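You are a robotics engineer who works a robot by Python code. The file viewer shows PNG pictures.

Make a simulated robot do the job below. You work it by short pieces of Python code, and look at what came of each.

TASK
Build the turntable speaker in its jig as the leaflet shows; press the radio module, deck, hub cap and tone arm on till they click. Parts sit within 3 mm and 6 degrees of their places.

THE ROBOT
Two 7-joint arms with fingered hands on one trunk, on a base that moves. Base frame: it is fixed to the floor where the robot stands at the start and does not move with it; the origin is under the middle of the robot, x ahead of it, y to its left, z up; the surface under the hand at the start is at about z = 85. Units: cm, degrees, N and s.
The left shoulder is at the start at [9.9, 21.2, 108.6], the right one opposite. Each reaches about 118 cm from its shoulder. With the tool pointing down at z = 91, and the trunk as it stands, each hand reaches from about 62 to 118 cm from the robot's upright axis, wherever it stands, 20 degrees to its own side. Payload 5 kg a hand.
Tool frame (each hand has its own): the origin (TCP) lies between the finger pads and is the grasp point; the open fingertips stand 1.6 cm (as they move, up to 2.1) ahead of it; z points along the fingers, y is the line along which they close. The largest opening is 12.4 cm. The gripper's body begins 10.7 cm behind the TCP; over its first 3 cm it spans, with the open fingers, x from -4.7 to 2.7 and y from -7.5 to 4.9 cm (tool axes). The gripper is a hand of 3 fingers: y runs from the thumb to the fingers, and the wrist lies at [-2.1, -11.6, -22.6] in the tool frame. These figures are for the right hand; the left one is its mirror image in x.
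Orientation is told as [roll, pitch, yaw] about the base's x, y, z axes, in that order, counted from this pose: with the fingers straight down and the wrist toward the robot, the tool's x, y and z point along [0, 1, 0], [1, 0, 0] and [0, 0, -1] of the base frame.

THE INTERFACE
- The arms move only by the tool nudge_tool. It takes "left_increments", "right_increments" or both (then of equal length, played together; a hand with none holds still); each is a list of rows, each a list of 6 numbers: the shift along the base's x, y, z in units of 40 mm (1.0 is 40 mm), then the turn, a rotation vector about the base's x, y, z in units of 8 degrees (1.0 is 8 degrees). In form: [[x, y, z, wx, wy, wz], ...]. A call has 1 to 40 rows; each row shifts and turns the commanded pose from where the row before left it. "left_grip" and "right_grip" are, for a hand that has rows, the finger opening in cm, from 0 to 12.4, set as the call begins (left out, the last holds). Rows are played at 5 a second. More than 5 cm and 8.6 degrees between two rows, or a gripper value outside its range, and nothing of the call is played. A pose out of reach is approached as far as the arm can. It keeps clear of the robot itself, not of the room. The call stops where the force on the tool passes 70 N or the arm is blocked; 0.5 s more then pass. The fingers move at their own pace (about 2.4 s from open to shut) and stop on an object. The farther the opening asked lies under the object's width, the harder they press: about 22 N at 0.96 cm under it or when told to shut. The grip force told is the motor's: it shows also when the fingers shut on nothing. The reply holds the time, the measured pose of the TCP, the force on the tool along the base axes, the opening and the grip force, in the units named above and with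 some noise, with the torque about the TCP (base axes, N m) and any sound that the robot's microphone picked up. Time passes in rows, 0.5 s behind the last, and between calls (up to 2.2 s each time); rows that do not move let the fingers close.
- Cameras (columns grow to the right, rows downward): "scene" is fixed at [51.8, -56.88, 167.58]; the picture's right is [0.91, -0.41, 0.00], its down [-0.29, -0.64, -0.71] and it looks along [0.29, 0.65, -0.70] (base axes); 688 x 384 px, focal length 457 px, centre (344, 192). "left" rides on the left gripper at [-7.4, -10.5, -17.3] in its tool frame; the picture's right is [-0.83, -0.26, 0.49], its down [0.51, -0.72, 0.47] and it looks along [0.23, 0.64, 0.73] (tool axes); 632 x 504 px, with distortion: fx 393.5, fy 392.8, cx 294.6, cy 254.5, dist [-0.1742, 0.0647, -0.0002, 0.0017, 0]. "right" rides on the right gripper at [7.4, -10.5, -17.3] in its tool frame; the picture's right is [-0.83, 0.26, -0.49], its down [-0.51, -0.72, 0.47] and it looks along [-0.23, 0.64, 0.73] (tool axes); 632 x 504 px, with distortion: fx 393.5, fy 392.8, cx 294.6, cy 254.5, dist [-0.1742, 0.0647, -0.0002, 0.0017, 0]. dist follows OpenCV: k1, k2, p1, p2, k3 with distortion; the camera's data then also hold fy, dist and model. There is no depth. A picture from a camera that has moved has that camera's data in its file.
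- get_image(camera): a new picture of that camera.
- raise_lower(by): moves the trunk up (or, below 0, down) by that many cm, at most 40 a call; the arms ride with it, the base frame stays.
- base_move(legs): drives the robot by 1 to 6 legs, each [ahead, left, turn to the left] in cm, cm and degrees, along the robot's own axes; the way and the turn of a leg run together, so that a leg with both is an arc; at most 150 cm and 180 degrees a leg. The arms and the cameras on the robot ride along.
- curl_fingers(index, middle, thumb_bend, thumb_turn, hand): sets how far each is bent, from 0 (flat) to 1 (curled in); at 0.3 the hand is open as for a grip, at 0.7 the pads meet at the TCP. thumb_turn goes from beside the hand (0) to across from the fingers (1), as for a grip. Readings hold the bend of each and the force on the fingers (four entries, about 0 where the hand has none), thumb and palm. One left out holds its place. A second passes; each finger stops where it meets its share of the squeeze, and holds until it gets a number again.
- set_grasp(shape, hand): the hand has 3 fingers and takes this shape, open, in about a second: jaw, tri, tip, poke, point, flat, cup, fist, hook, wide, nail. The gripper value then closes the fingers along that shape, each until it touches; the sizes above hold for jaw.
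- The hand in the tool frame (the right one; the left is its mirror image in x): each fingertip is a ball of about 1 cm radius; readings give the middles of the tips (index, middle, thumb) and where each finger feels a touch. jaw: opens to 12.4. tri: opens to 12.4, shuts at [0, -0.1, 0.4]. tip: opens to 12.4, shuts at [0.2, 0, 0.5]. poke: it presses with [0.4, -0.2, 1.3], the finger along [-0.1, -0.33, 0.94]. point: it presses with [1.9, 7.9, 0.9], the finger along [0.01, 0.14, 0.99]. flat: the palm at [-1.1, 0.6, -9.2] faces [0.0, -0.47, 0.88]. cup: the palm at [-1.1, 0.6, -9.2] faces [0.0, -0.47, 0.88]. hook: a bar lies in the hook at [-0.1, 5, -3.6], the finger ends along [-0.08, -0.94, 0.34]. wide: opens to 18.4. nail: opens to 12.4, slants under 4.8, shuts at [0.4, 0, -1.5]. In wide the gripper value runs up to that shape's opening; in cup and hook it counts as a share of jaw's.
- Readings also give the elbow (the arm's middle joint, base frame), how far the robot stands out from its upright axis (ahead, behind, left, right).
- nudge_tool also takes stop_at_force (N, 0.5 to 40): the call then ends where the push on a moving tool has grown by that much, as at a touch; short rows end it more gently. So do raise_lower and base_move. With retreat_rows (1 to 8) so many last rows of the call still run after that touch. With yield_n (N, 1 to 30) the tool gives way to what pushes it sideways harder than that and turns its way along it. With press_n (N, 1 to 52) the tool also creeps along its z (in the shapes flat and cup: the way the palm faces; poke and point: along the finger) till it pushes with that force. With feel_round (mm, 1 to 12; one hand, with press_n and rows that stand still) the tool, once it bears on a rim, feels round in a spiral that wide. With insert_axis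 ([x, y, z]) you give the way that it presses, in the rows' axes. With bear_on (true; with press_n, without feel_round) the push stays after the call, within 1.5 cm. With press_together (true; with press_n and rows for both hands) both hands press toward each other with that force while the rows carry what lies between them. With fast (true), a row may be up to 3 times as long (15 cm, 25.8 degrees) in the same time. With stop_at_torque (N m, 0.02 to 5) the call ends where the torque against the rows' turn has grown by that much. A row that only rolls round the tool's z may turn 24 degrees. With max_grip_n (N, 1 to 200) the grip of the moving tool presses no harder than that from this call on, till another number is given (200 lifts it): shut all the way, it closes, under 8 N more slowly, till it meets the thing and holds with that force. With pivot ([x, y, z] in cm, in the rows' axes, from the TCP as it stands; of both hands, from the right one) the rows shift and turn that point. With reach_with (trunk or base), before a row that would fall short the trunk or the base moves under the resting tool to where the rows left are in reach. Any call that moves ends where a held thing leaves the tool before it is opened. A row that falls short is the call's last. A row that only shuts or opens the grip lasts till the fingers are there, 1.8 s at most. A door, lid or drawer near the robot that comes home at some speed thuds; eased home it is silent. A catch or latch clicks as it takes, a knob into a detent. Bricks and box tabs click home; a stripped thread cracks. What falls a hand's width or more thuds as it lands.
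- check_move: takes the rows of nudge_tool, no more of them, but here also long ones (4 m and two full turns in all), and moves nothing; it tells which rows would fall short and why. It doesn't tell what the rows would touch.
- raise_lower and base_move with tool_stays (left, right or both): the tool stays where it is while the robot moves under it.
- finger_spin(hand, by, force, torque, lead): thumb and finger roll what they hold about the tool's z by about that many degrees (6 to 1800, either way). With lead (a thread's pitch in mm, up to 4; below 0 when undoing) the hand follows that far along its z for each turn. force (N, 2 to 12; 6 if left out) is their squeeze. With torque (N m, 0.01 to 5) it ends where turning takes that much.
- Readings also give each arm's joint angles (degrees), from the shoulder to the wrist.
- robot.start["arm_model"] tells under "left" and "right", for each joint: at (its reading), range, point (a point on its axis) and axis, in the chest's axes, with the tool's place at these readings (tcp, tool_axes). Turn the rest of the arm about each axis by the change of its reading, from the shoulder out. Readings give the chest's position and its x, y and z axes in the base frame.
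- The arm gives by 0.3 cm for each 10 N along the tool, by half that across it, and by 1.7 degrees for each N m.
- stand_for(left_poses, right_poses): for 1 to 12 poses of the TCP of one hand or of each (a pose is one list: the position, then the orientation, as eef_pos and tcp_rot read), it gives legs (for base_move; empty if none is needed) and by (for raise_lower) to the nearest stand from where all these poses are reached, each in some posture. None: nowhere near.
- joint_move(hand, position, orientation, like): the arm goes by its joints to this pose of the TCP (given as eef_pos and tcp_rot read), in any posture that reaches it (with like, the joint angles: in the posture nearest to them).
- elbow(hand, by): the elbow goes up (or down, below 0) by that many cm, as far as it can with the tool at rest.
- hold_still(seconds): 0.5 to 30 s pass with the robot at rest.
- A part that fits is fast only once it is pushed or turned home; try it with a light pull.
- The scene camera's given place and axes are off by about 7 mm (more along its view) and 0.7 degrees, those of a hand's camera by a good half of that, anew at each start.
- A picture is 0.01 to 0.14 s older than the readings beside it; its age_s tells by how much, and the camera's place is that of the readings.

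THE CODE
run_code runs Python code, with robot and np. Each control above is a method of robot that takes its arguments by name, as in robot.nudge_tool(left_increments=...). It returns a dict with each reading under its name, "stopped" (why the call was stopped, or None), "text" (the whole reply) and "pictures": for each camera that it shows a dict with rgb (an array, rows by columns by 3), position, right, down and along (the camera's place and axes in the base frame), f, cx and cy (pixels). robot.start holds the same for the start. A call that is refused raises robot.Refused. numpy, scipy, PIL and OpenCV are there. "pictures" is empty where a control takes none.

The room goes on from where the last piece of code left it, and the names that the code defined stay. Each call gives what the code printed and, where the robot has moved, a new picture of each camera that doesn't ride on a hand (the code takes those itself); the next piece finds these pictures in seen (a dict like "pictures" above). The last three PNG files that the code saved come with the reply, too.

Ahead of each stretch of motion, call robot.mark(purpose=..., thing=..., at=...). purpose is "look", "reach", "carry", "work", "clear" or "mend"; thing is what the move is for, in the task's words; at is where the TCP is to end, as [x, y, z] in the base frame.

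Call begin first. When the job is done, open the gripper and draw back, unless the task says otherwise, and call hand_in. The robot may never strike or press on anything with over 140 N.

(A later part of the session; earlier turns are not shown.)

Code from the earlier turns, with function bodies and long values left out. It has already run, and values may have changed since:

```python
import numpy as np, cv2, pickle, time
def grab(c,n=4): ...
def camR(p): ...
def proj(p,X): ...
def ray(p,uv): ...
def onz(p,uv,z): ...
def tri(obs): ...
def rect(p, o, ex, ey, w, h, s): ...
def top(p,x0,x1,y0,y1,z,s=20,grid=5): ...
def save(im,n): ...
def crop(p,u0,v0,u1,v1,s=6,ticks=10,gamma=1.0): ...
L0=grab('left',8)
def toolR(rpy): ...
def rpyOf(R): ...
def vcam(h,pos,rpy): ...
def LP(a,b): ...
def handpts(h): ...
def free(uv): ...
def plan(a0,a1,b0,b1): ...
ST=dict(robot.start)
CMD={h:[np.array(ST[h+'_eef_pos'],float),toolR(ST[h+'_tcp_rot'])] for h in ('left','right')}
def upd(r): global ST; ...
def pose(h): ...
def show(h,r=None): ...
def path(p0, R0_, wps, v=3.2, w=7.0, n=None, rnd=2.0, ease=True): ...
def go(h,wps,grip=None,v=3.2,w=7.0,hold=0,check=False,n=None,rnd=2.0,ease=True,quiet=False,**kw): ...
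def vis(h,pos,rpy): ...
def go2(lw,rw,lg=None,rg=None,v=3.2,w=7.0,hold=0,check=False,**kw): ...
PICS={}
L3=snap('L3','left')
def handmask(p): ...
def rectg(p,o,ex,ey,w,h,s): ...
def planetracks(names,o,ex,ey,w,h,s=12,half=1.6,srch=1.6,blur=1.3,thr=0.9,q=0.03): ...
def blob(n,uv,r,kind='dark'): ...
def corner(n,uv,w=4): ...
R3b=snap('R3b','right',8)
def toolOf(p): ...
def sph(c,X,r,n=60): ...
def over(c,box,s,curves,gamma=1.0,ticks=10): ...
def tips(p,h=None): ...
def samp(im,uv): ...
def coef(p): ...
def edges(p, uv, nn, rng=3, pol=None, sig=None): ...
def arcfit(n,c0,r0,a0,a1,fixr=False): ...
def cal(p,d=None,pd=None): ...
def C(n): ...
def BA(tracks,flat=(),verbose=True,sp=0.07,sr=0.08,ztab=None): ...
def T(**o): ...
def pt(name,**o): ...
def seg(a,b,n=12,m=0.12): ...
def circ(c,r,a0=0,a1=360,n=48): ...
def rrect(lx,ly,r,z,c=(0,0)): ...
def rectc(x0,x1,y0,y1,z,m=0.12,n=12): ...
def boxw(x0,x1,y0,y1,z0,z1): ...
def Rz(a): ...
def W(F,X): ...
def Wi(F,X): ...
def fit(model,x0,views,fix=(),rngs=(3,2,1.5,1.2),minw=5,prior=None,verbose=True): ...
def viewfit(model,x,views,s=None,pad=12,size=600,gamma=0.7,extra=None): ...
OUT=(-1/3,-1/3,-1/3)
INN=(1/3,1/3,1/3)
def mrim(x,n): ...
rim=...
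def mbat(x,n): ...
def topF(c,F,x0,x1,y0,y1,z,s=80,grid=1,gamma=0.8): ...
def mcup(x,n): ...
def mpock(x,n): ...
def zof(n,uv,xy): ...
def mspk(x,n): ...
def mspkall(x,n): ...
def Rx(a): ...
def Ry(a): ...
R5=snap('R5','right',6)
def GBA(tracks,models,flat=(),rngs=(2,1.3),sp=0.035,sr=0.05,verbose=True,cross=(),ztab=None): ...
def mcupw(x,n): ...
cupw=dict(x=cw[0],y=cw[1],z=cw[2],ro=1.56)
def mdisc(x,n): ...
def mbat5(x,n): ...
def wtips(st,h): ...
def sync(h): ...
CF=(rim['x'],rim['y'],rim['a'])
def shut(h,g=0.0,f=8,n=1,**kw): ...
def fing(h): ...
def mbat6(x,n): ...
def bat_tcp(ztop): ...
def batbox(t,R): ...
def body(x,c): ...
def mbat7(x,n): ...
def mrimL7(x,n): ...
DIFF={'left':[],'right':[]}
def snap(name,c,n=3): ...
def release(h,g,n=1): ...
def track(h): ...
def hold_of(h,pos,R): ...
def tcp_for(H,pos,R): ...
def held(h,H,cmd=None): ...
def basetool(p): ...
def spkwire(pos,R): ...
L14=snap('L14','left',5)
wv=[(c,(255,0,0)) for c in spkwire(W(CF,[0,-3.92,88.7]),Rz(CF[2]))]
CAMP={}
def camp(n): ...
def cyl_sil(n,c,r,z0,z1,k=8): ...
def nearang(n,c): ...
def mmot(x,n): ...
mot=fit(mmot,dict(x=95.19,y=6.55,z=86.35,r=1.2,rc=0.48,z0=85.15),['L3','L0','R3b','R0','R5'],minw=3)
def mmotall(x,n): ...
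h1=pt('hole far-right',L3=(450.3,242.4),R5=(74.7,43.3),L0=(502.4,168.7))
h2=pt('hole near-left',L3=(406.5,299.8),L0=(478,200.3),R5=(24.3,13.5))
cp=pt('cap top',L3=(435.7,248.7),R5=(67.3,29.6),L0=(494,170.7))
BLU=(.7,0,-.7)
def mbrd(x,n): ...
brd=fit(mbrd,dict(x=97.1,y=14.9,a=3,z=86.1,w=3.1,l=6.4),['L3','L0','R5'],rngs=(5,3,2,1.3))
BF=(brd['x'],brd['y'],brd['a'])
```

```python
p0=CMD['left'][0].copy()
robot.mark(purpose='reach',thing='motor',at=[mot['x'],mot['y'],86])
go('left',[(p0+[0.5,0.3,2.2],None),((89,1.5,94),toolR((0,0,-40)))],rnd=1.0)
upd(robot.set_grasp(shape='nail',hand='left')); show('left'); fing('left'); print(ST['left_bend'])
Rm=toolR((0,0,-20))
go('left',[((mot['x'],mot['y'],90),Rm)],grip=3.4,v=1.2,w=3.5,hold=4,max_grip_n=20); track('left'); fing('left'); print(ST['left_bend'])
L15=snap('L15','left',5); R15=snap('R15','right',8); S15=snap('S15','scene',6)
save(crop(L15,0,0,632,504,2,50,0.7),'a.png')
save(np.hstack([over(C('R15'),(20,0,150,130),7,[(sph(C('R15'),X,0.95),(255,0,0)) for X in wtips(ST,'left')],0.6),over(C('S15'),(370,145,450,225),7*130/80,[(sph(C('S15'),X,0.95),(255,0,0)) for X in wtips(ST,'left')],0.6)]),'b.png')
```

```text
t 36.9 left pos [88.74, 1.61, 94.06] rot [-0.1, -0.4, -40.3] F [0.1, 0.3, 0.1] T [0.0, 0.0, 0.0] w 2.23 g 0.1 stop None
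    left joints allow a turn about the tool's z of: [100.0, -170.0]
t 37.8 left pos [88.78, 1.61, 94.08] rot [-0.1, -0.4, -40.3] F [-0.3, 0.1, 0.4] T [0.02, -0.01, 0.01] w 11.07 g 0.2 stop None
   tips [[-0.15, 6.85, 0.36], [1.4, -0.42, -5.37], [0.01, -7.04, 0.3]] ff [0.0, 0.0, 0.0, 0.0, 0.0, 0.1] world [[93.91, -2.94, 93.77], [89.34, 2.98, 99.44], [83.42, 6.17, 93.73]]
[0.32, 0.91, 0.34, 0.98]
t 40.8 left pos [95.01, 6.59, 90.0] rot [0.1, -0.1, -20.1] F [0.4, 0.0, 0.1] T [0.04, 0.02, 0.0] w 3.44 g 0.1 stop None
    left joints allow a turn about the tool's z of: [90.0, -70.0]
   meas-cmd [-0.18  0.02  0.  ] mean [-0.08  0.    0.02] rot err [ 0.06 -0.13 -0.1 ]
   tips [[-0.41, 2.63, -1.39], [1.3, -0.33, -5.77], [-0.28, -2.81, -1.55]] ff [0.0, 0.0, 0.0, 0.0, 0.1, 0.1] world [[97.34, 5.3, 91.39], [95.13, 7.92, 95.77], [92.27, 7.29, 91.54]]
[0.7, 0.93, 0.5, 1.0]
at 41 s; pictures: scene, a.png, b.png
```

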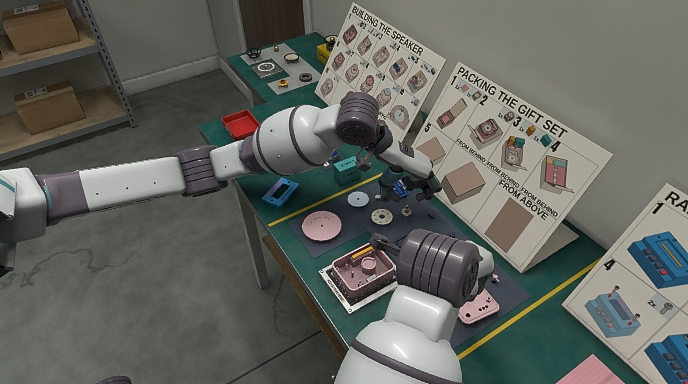

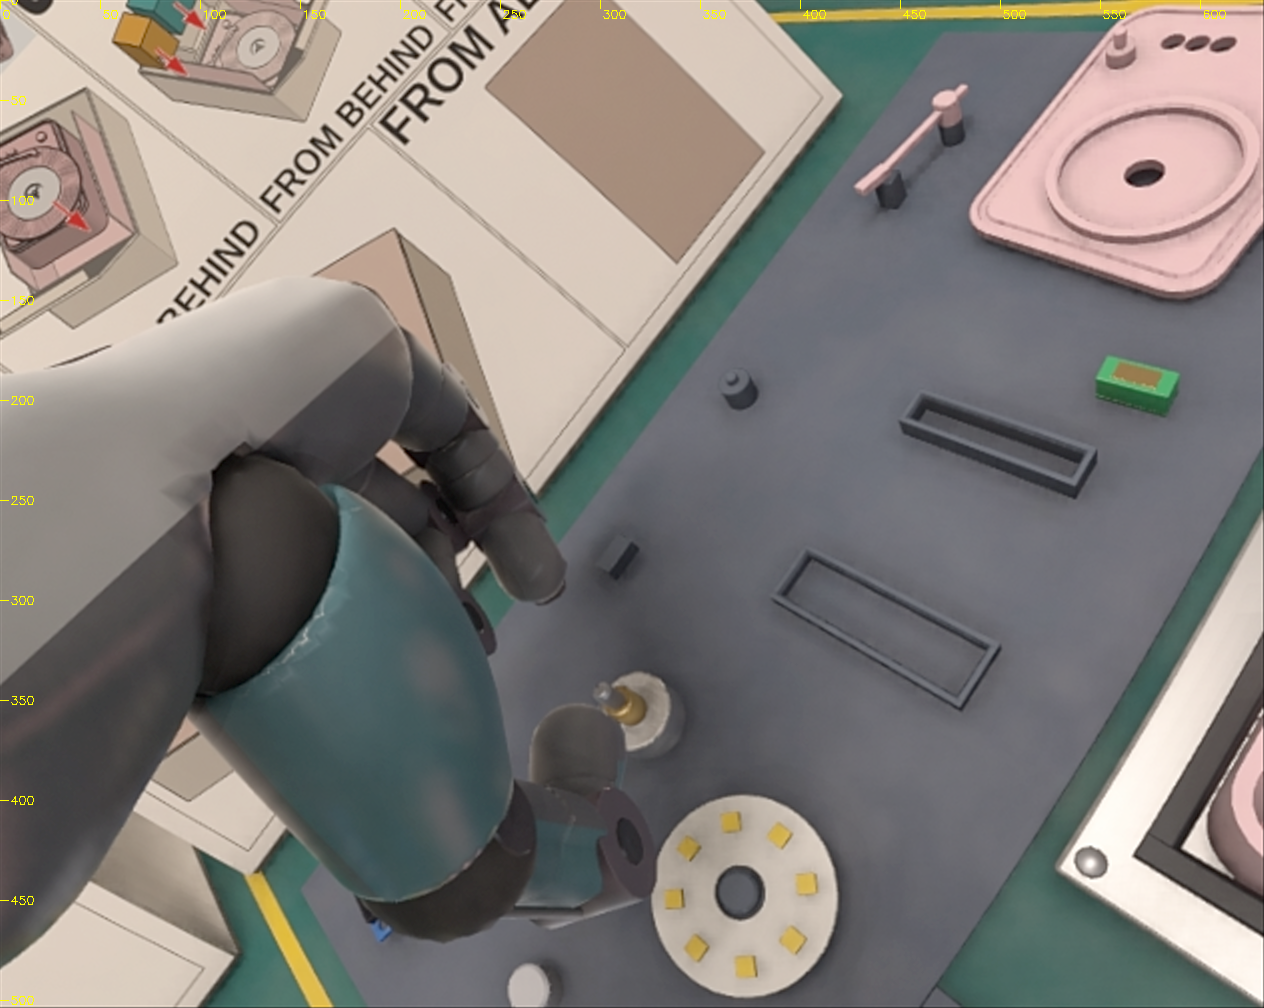

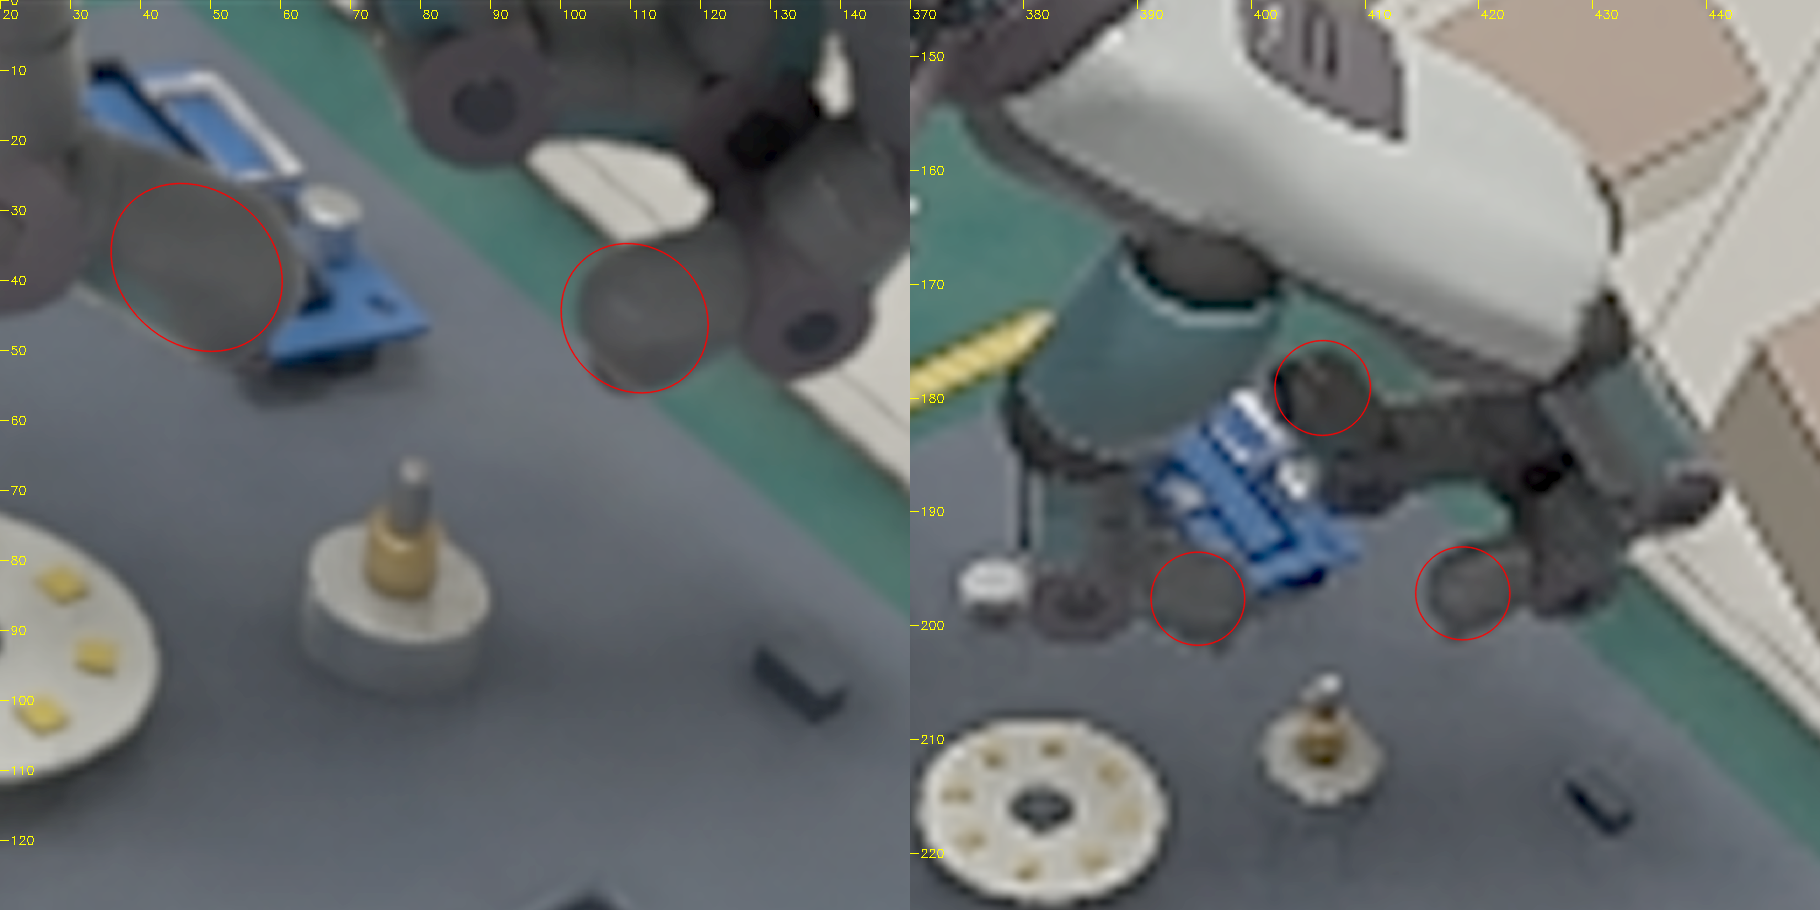

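```python
def mmot15(x,n):
    c=(x['x'],x['y']); a=nearang(n,c)
    return [(circ((*c,x['z']),x['r'],a+20,a+210),None),(circ((*c,x['z']),x['rc'],a+0,a+100,16),INN)]
m15=fit(mmot15,mot,['L15'],fix=('z','r','rc','z0'),minw=4)
print(mot)
def ball_in_tool(n,c0,a0,a1,zt,r=0.95):
    p=PICS[n]; c=C(n); t,R=c['tool']; h=p['name']
    X=t+R@np.array([0,0,zt]); L=np.linalg.norm(X-c['position'])
    x=arcfit(n,c0,393/L*r,a0,a1)
    d=R.T@ray(c,x[:2])[0]; o=R.T@(c['position']-t); s=(zt-o[2])/d[2]
    print('  ball px',x,'r cm',x[2]*s/393,'tool',o+d*s); return o+d*s
ball_in_tool('L15',(265,283),-20,190,-1.42); ball_in_tool('L15',(289,376),170,370,-1.5,1.08)
save(np.hstack([over(C('L15'),(230,255,360,405),6,[(c,(255,0,0)) for c in mmotall(m15,'')]+[(sph(C('L15'),X,r),(0,255,0)) for X,r in zip(wtips(ST,'left')[[0,2]],(0.95,1.08))],0.6),crop(L15,230,255,360,405,6,10,0.6)]),'a.png')
```

```text
{'x': 95.226, 'y': 6.528, 'z': 86.321, 'r': 1.194, 'rc': 0.447, 'z0': 85.11} med 0.19 58
{'x': np.float64(95.18799160530853), 'y': np.float64(6.5702247395983475), 'z': np.float64(86.32053223180174), 'r': np.float64(1.194298237667013), 'rc': np.float64(0.447171111773909), 'z0': np.float64(85.10984430121219)}
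  ball px [266.33 284.24  16.94] r cm 0.9170745792927685 tool [-0.46  2.65 -1.42]
  ball px [289.38 376.42  23.66] r cm 1.114926111827876 tool [-0.27 -2.79 -1.5 ]
at 41 s; pictures: a.png
```

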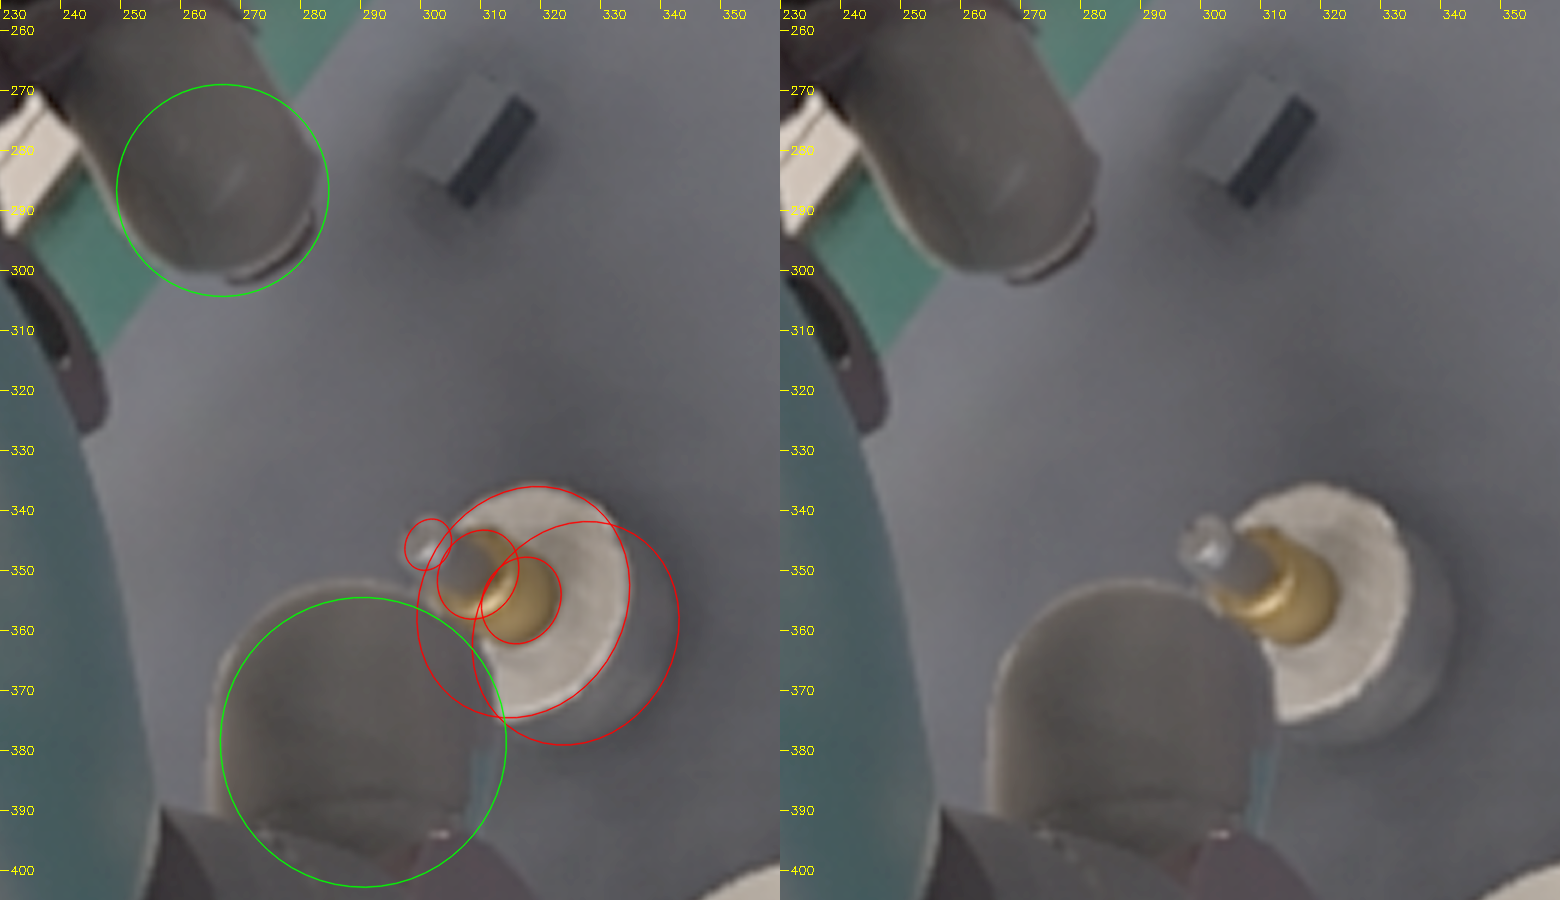

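```python
gn=np.array([-0.37,0.0,-1.47])
pm=np.array([95.24,6.54,87.85])-Rm@gn; print(pm)
robot.mark(purpose='reach',thing='motor',at=pm.tolist())
go('left',[(pm+[0,0,2],Rm),(pm,Rm)],grip=2.2,v=1.0,stop_at_force=4,rnd=0.4); track('left')
shut('left',0,6,n=1)
L16=snap('L16','left',5); R16=snap('R16','right',6)
save(np.hstack([over(C('L16'),(230,255,360,405),6,[(c,(255,0,0)) for c in mmotall(mot,'')],0.6),crop(R16,20,10,150,160,6,10,0.6)]),'a.png')
```

```text
[95.37  6.89 86.38]
t 42.9 left pos [95.31, 6.88, 86.45] rot [0.1, -0.1, -20.1] F [0.0, 0.2, 0.4] T [0.02, -0.02, -0.02] w 2.3 g 0.0 stop None
    left joints allow a turn about the tool's z of: [90.0, -130.0]
   meas-cmd [-0.06 -0.01  0.07] mean [-0.07 -0.    0.04] rot err [ 0.06 -0.13 -0.1 ]
t 44.6 left pos [95.19, 6.86, 86.44] rot [0.1, -0.1, -20.1] F [-1.1, -0.4, 1.9] T [0.02, -0.02, 0.0] w 0.21 g 3.0 stop None
    left joints allow a turn about the tool's z of: [90.0, -130.0]
   tips [[-0.59, 0.93, -1.38], [1.31, -0.43, -6.24], [-0.33, -1.51, -1.53]] ff [4.0, 0.1, 0.0, 0.0, 4.0, 0.0] world [[95.86, 5.98, 87.82], [95.22, 8.23, 92.68], [93.66, 7.07, 87.97]]
at 45 s; pictures: scene, a.png
```

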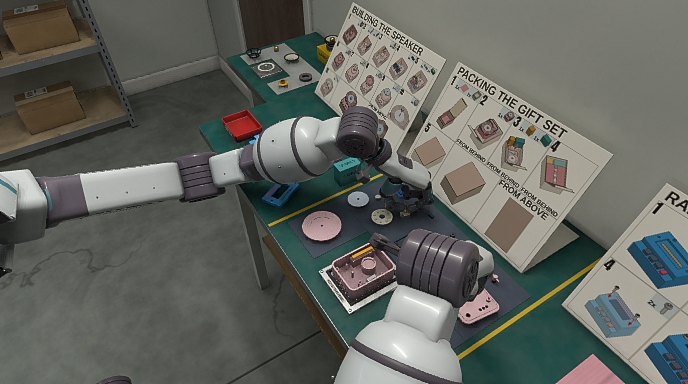

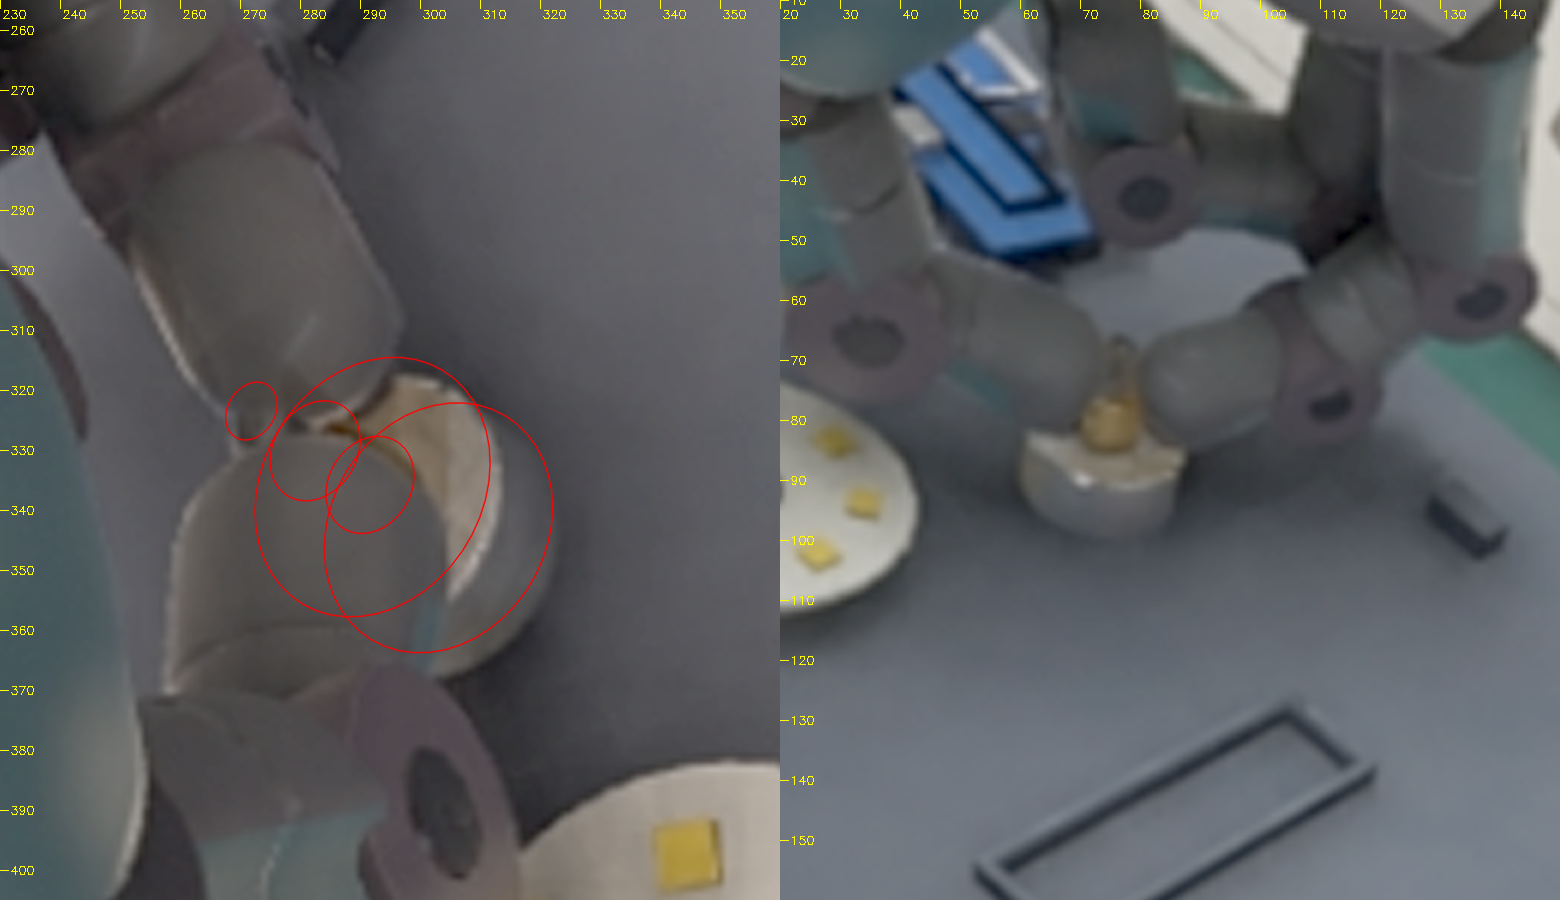

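```python
CMD['left'][0]=CMD['left'][0]+[-0.06,0,0.03]; DIFF['left']=[]
def mmotH(x,n):
    a=nearang(n,(x['x'],x['y'])); x=dict(x,a=0)
    if n[0]=='L': o=[(circ((0,0,0),1.194,a+50,a+165,24),None),(circ((0,0,-1.2),1.18,a+0+25,a+125,24),None)]
    else: o=[(circ((0,0,0),1.194,a-70,a+70,24),None),(circ((0,0,-1.2),1.18,a-60,a+60,24),None),(circ((0,0,0),.447,a-60,a+60,10),None)]
    return [(body(x,c),p) for c,p in o]
print(nearang('L16',(95,6.6)))
def mmotH(x,n):
    a=nearang(n,(x['x'],x['y'])); x=dict(x,a=0)
    if n[0]=='L': o=[(circ((0,0,0),1.194,a+0,a+125,24),None),(circ((0,0,-1.2),1.18,a-15,a+75,24),None)]
    else: o=[(circ((0,0,0),1.194,a-70,a+70,24),None),(circ((0,0,-1.2),1.18,a-60,a+60,24),None),(circ((0,0,0),.447,a-60,a+60,10),None)]
    return [(body(x,c),p) for c,p in o]
m16=fit(mmotH,dict(x=95.0,y=6.62,z=86.32,rx=0,ry=0),['L16','R16'],fix=('z','rx','ry'),minw=3)
save(viewfit(mmotH,m16,['L16','R16'],gamma=0.6),'b.png')
Hm=hold_of('left',[m16['x'],m16['y'],m16['z']],np.eye(3))
p0=CMD['left'][0].copy(); cc=np.array([cupw['x'],cupw['y'],0])
pA,RA=tcp_for(Hm,cc+[0,0,90.3],np.eye(3))
robot.mark(purpose='carry',thing='motor',at=(pA-[0,0,1]).tolist())
go('left',[(p0+[0,0,2.5],None),(p0+[-2,-1.4,5.3],None),(pA+[1.2,0.9,1.3],RA),(pA,RA)],v=2.0,hold=3,rnd=1.0); track('left'); fing('left')
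L17=snap('L17','left',5); R17=snap('R17','right',5); S17=snap('S17','scene',5)
q=held('left',Hm)[0]
m17=fit(mmotH,dict(x=q[0],y=q[1],z=q[2],rx=0,ry=0),['L17'],fix=('z',),minw=3)
def motwire(x): return [body(dict(x,a=0),c) for c in (circ((0,0,0),1.194),circ((0,0,-1.2),1.18),circ((0,0,0),.447),circ((0,0,1.93),.25))]
wv=[(c,(255,0,0)) for c in motwire(m17)]+[(circ((cupw['x'],cupw['y'],cupw['z']),1.553),(0,255,255))]
save(np.hstack([over(C('L17'),(230,255,360,405),6,wv,0.6),over(C('S17'),(340,225,395,285),15,wv,0.6)]),'a.png')
```

```text
-165.00939105799216
{'x': 94.985, 'y': 6.631, 'z': 86.32, 'rx': 0.0, 'ry': 0.0} med 0.27 94
t 48.1 left pos [79.74, -4.58, 90.32] rot [0.1, -0.1, -20.1] F [-0.8, 0.1, -0.7] T [0.01, 0.02, 0.01] w 0.26 g 2.8 stop None
    left joints allow a turn about the tool's z of: [200.0, -150.0]
   meas-cmd [-0.09 -0.07 -0.07] mean [-0.09 -0.07 -0.07] rot err [ 0.06 -0.13 -0.1 ]
   tips [[-0.59, 0.93, -1.38], [1.35, -0.34, -6.52], [-0.31, -1.55, -1.77]] ff [2.3, 0.0, 0.0, 0.0, 2.4, 0.0] world [[80.41, -5.46, 91.7], [79.87, -3.2, 96.84], [78.17, -4.34, 92.09]]
{'x': 79.359, 'y': -4.8, 'z': 90.3, 'rx': -1.138, 'ry': 1.306} med 0.12 49
at 48 s; pictures: scene, b.png, a.png
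```

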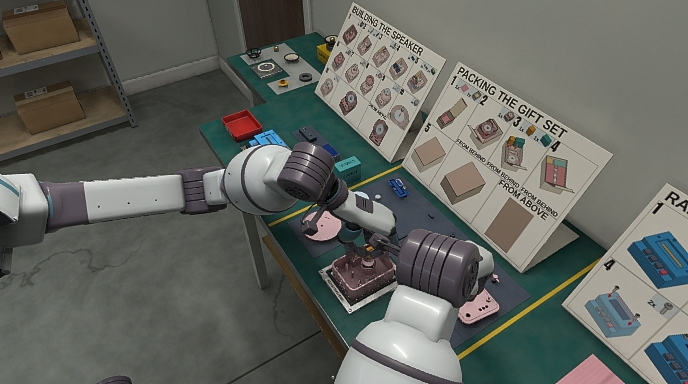

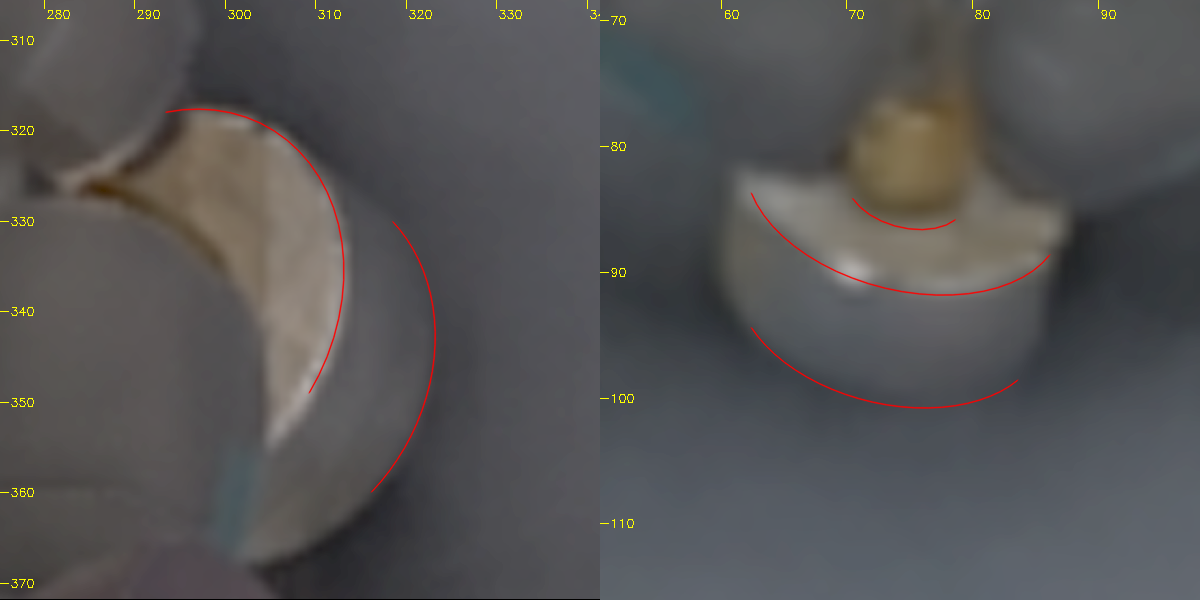

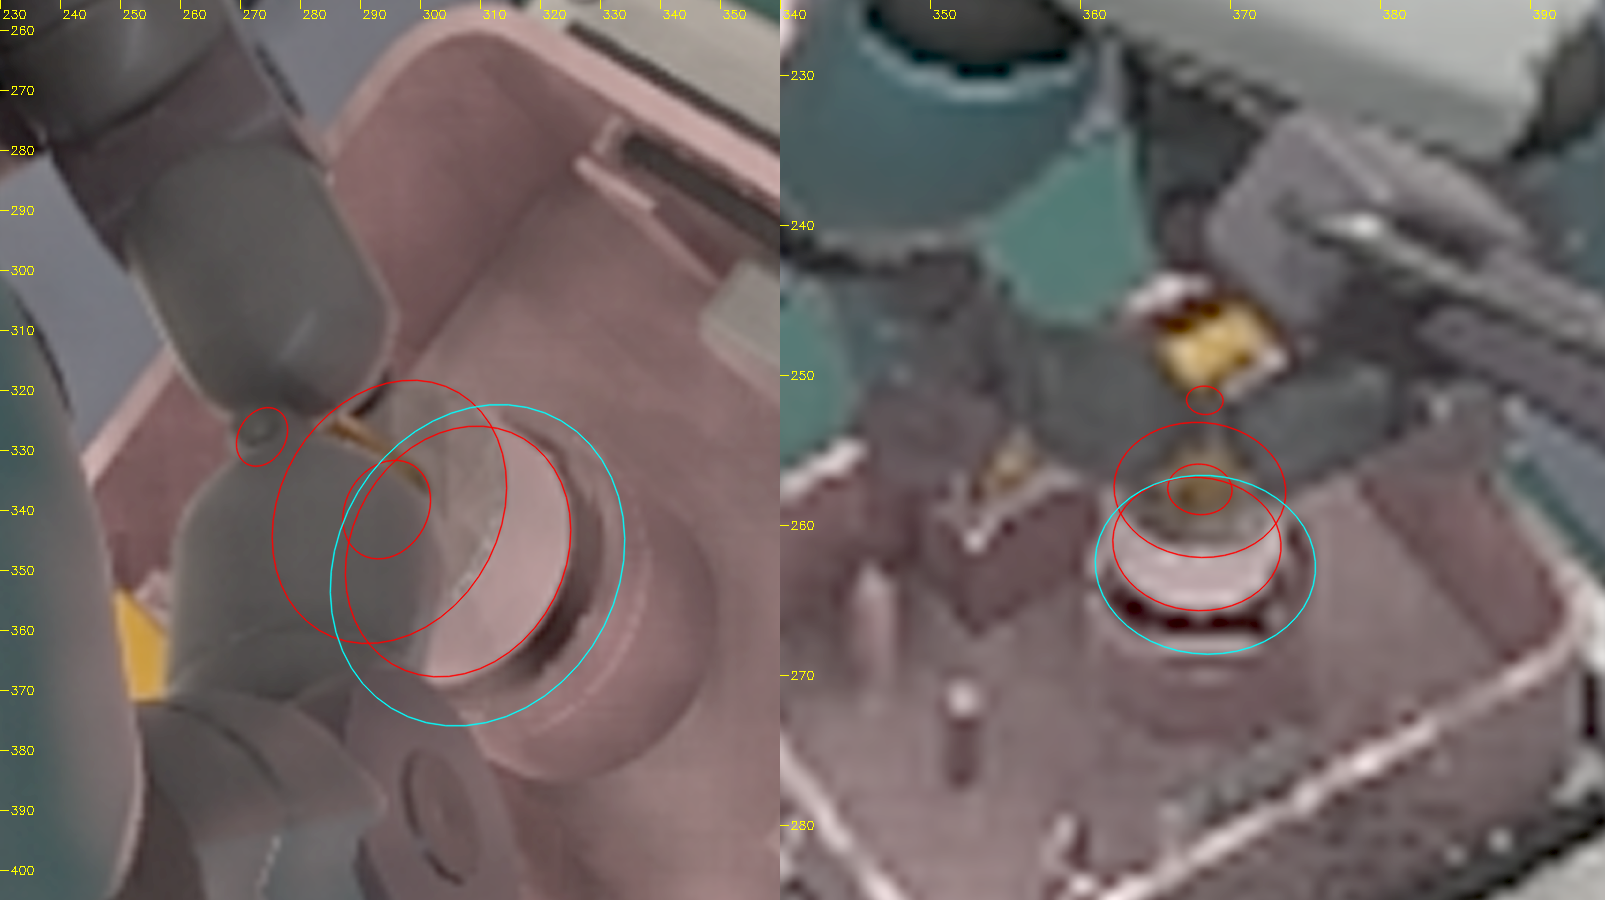

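```python
def mcup17(x,n):
    a=nearang(n,(x['x'],x['y'])); return [(circ((x['x'],x['y'],x['z']),1.553,a-5,a+110,30),None)]
c17=fit(mcup17,cupw,['L17'],fix=('z','ro'),minw=3,rngs=(2,1.5))
r17=fit(mrim,rim,['L17'],fix=('lx','ly','r','t','z'),minw=12)
m17b=fit(mmotH,m17,['L17','S17'],minw=3,rngs=(1.5,1.2),prior=dict(rx=2,ry=2))
for m in (m17,m17b): print(body(dict(m,a=0),[0,0,-1.2]))
print(W((r17['x'],r17['y'],r17['a']),Wi(CF,[cupw['x'],cupw['y'],0])))
```

```text
{'x': 79.516, 'y': -4.722, 'z': 88.455, 'ro': 1.553} med 0.11 28
{'x': 77.905, 'y': -5.334, 'a': 8.562, 'z': 89.364, 'lx': 11.156, 'ly': 8.56, 'r': 1.281, 't': 0.314} med 0.07 123
{'x': 79.371, 'y': -4.799, 'z': 90.287, 'rx': -1.268, 'ry': 1.739} med 0.08 107
[79.33 -4.82 89.1 ]
[79.33 -4.83 89.09]
[79.52 -4.72  0.  ]
at 48 s; pictures: none, as the robot has not moved
```

```python
d=np.array([0.18,0.09,0]); p0=CMD['left'][0].copy()
robot.mark(purpose='carry',thing='motor',at=(p0+d+[0,0,-1.15]).tolist())
r=go('left',[(p0+d+[0,0,-0.3],None),(p0+d+[0,0,-1.3],None)],v=0.2,stop_at_force=2,hold=2,rnd=0.1); fing('left')
print('dz',pose('left')[0]-p0)
L18=snap('L18','left',5); S18=snap('S18','scene',5)
seat=dict(x=cupw['x'],y=cupw['y'],z=89.2)
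wv=[(c,(255,0,0)) for c in motwire(seat)]+[(circ((cupw['x'],cupw['y'],cupw['z']),1.553),(0,255,255))]
save(np.hstack([over(C('L18'),(250,285,350,385),8,wv,0.6),crop(L18,250,285,350,385,8,10,0.6)]),'a.png')
```

```text
t 50.5 left pos [79.97, -4.37, 89.43] rot [0.1, -0.1, -20.1] F [-0.4, 0.4, 0.8] T [0.03, -0.03, 0.01] w 0.23 g 3.4 stop stopped in row 9 (left hand): the force on the tool changed by as much as was asked; the commanded pose now lies on the row's line, as far along as the tool got
    left joints allow a turn about the tool's z of: [200.0, -150.0] | stopped in row 9 (left hand): the force on the tool changed by as much as was asked; the commanded pose now lies on the row's line, as far along as the tool got
   tips [[-0.59, 0.93, -1.38], [1.35, -0.34, -6.52], [-0.31, -1.55, -1.77]] ff [2.3, 0.0, 0.1, 0.1, 2.3, 0.0] world [[80.64, -5.25, 90.81], [80.1, -2.99, 95.95], [78.4, -4.13, 91.2]]
dz [ 0.14  0.14 -0.96]
at 51 s; pictures: scene, a.png
```

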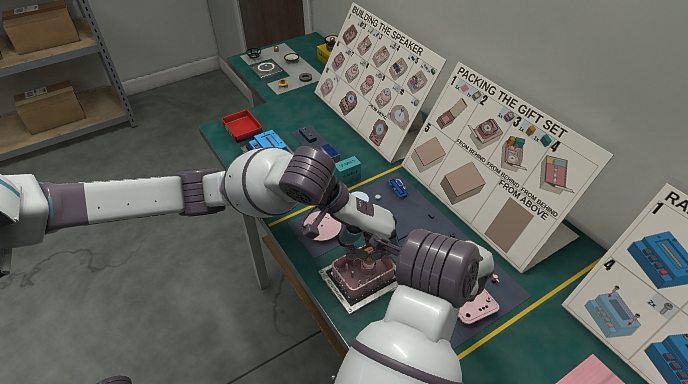

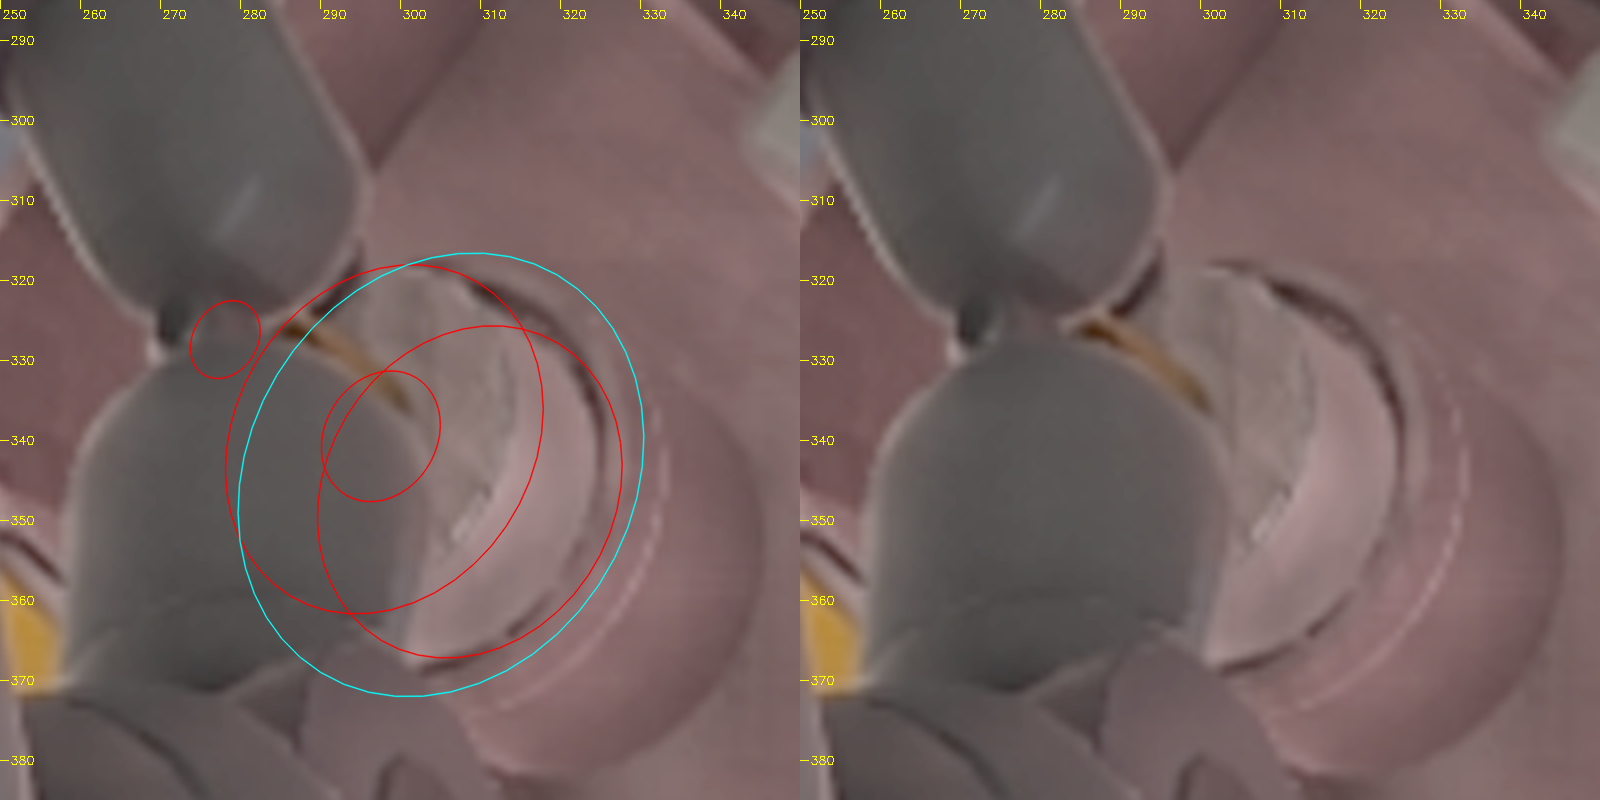

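```python
CMD['left']=[np.r_[(p0+d)[:2],89.44],Rm]
robot.mark(purpose='clear',thing='motor',at=(CMD['left'][0]+[0,0,3]).tolist())
release('left',2.6)
L19=snap('L19','left',5); S19=snap('S19','scene',5)
def mmotT(x,n):
    a=nearang(n,(x['x'],x['y'])); c=(x['x'],x['y'])
    return [(circ((*c,x['z']),1.194,a+0,a+200,40),None),(circ((*c,x['z']),.447,a-0,a+120,14),INN)]
m19=fit(mmotT,seat,['L19'],fix=('x','y'),minw=2)
save(np.hstack([over(C('L19'),(250,285,350,385),8,[(c,(255,0,0)) for c in motwire(m19)],0.6),crop(L19,250,285,350,385,8,10,0.6)]),'a.png')
save(np.hstack([crop(R16,20,10,150,130,7,10,0.6),crop(R15,20,0,150,120,7,10,0.6)]),'b.png')
```

```text
t 52.1 left pos [79.98, -4.38, 89.42] rot [0.1, -0.1, -20.1] F [0.2, -0.1, 0.5] T [-0.03, -0.03, 0.03] w 2.63 g 0.0 stop None
    left joints allow a turn about the tool's z of: [200.0, -150.0]
{'x': 79.51, 'y': -4.764, 'z': 89.383} med 0.17 34
at 52 s; pictures: scene, a.png, b.png
```

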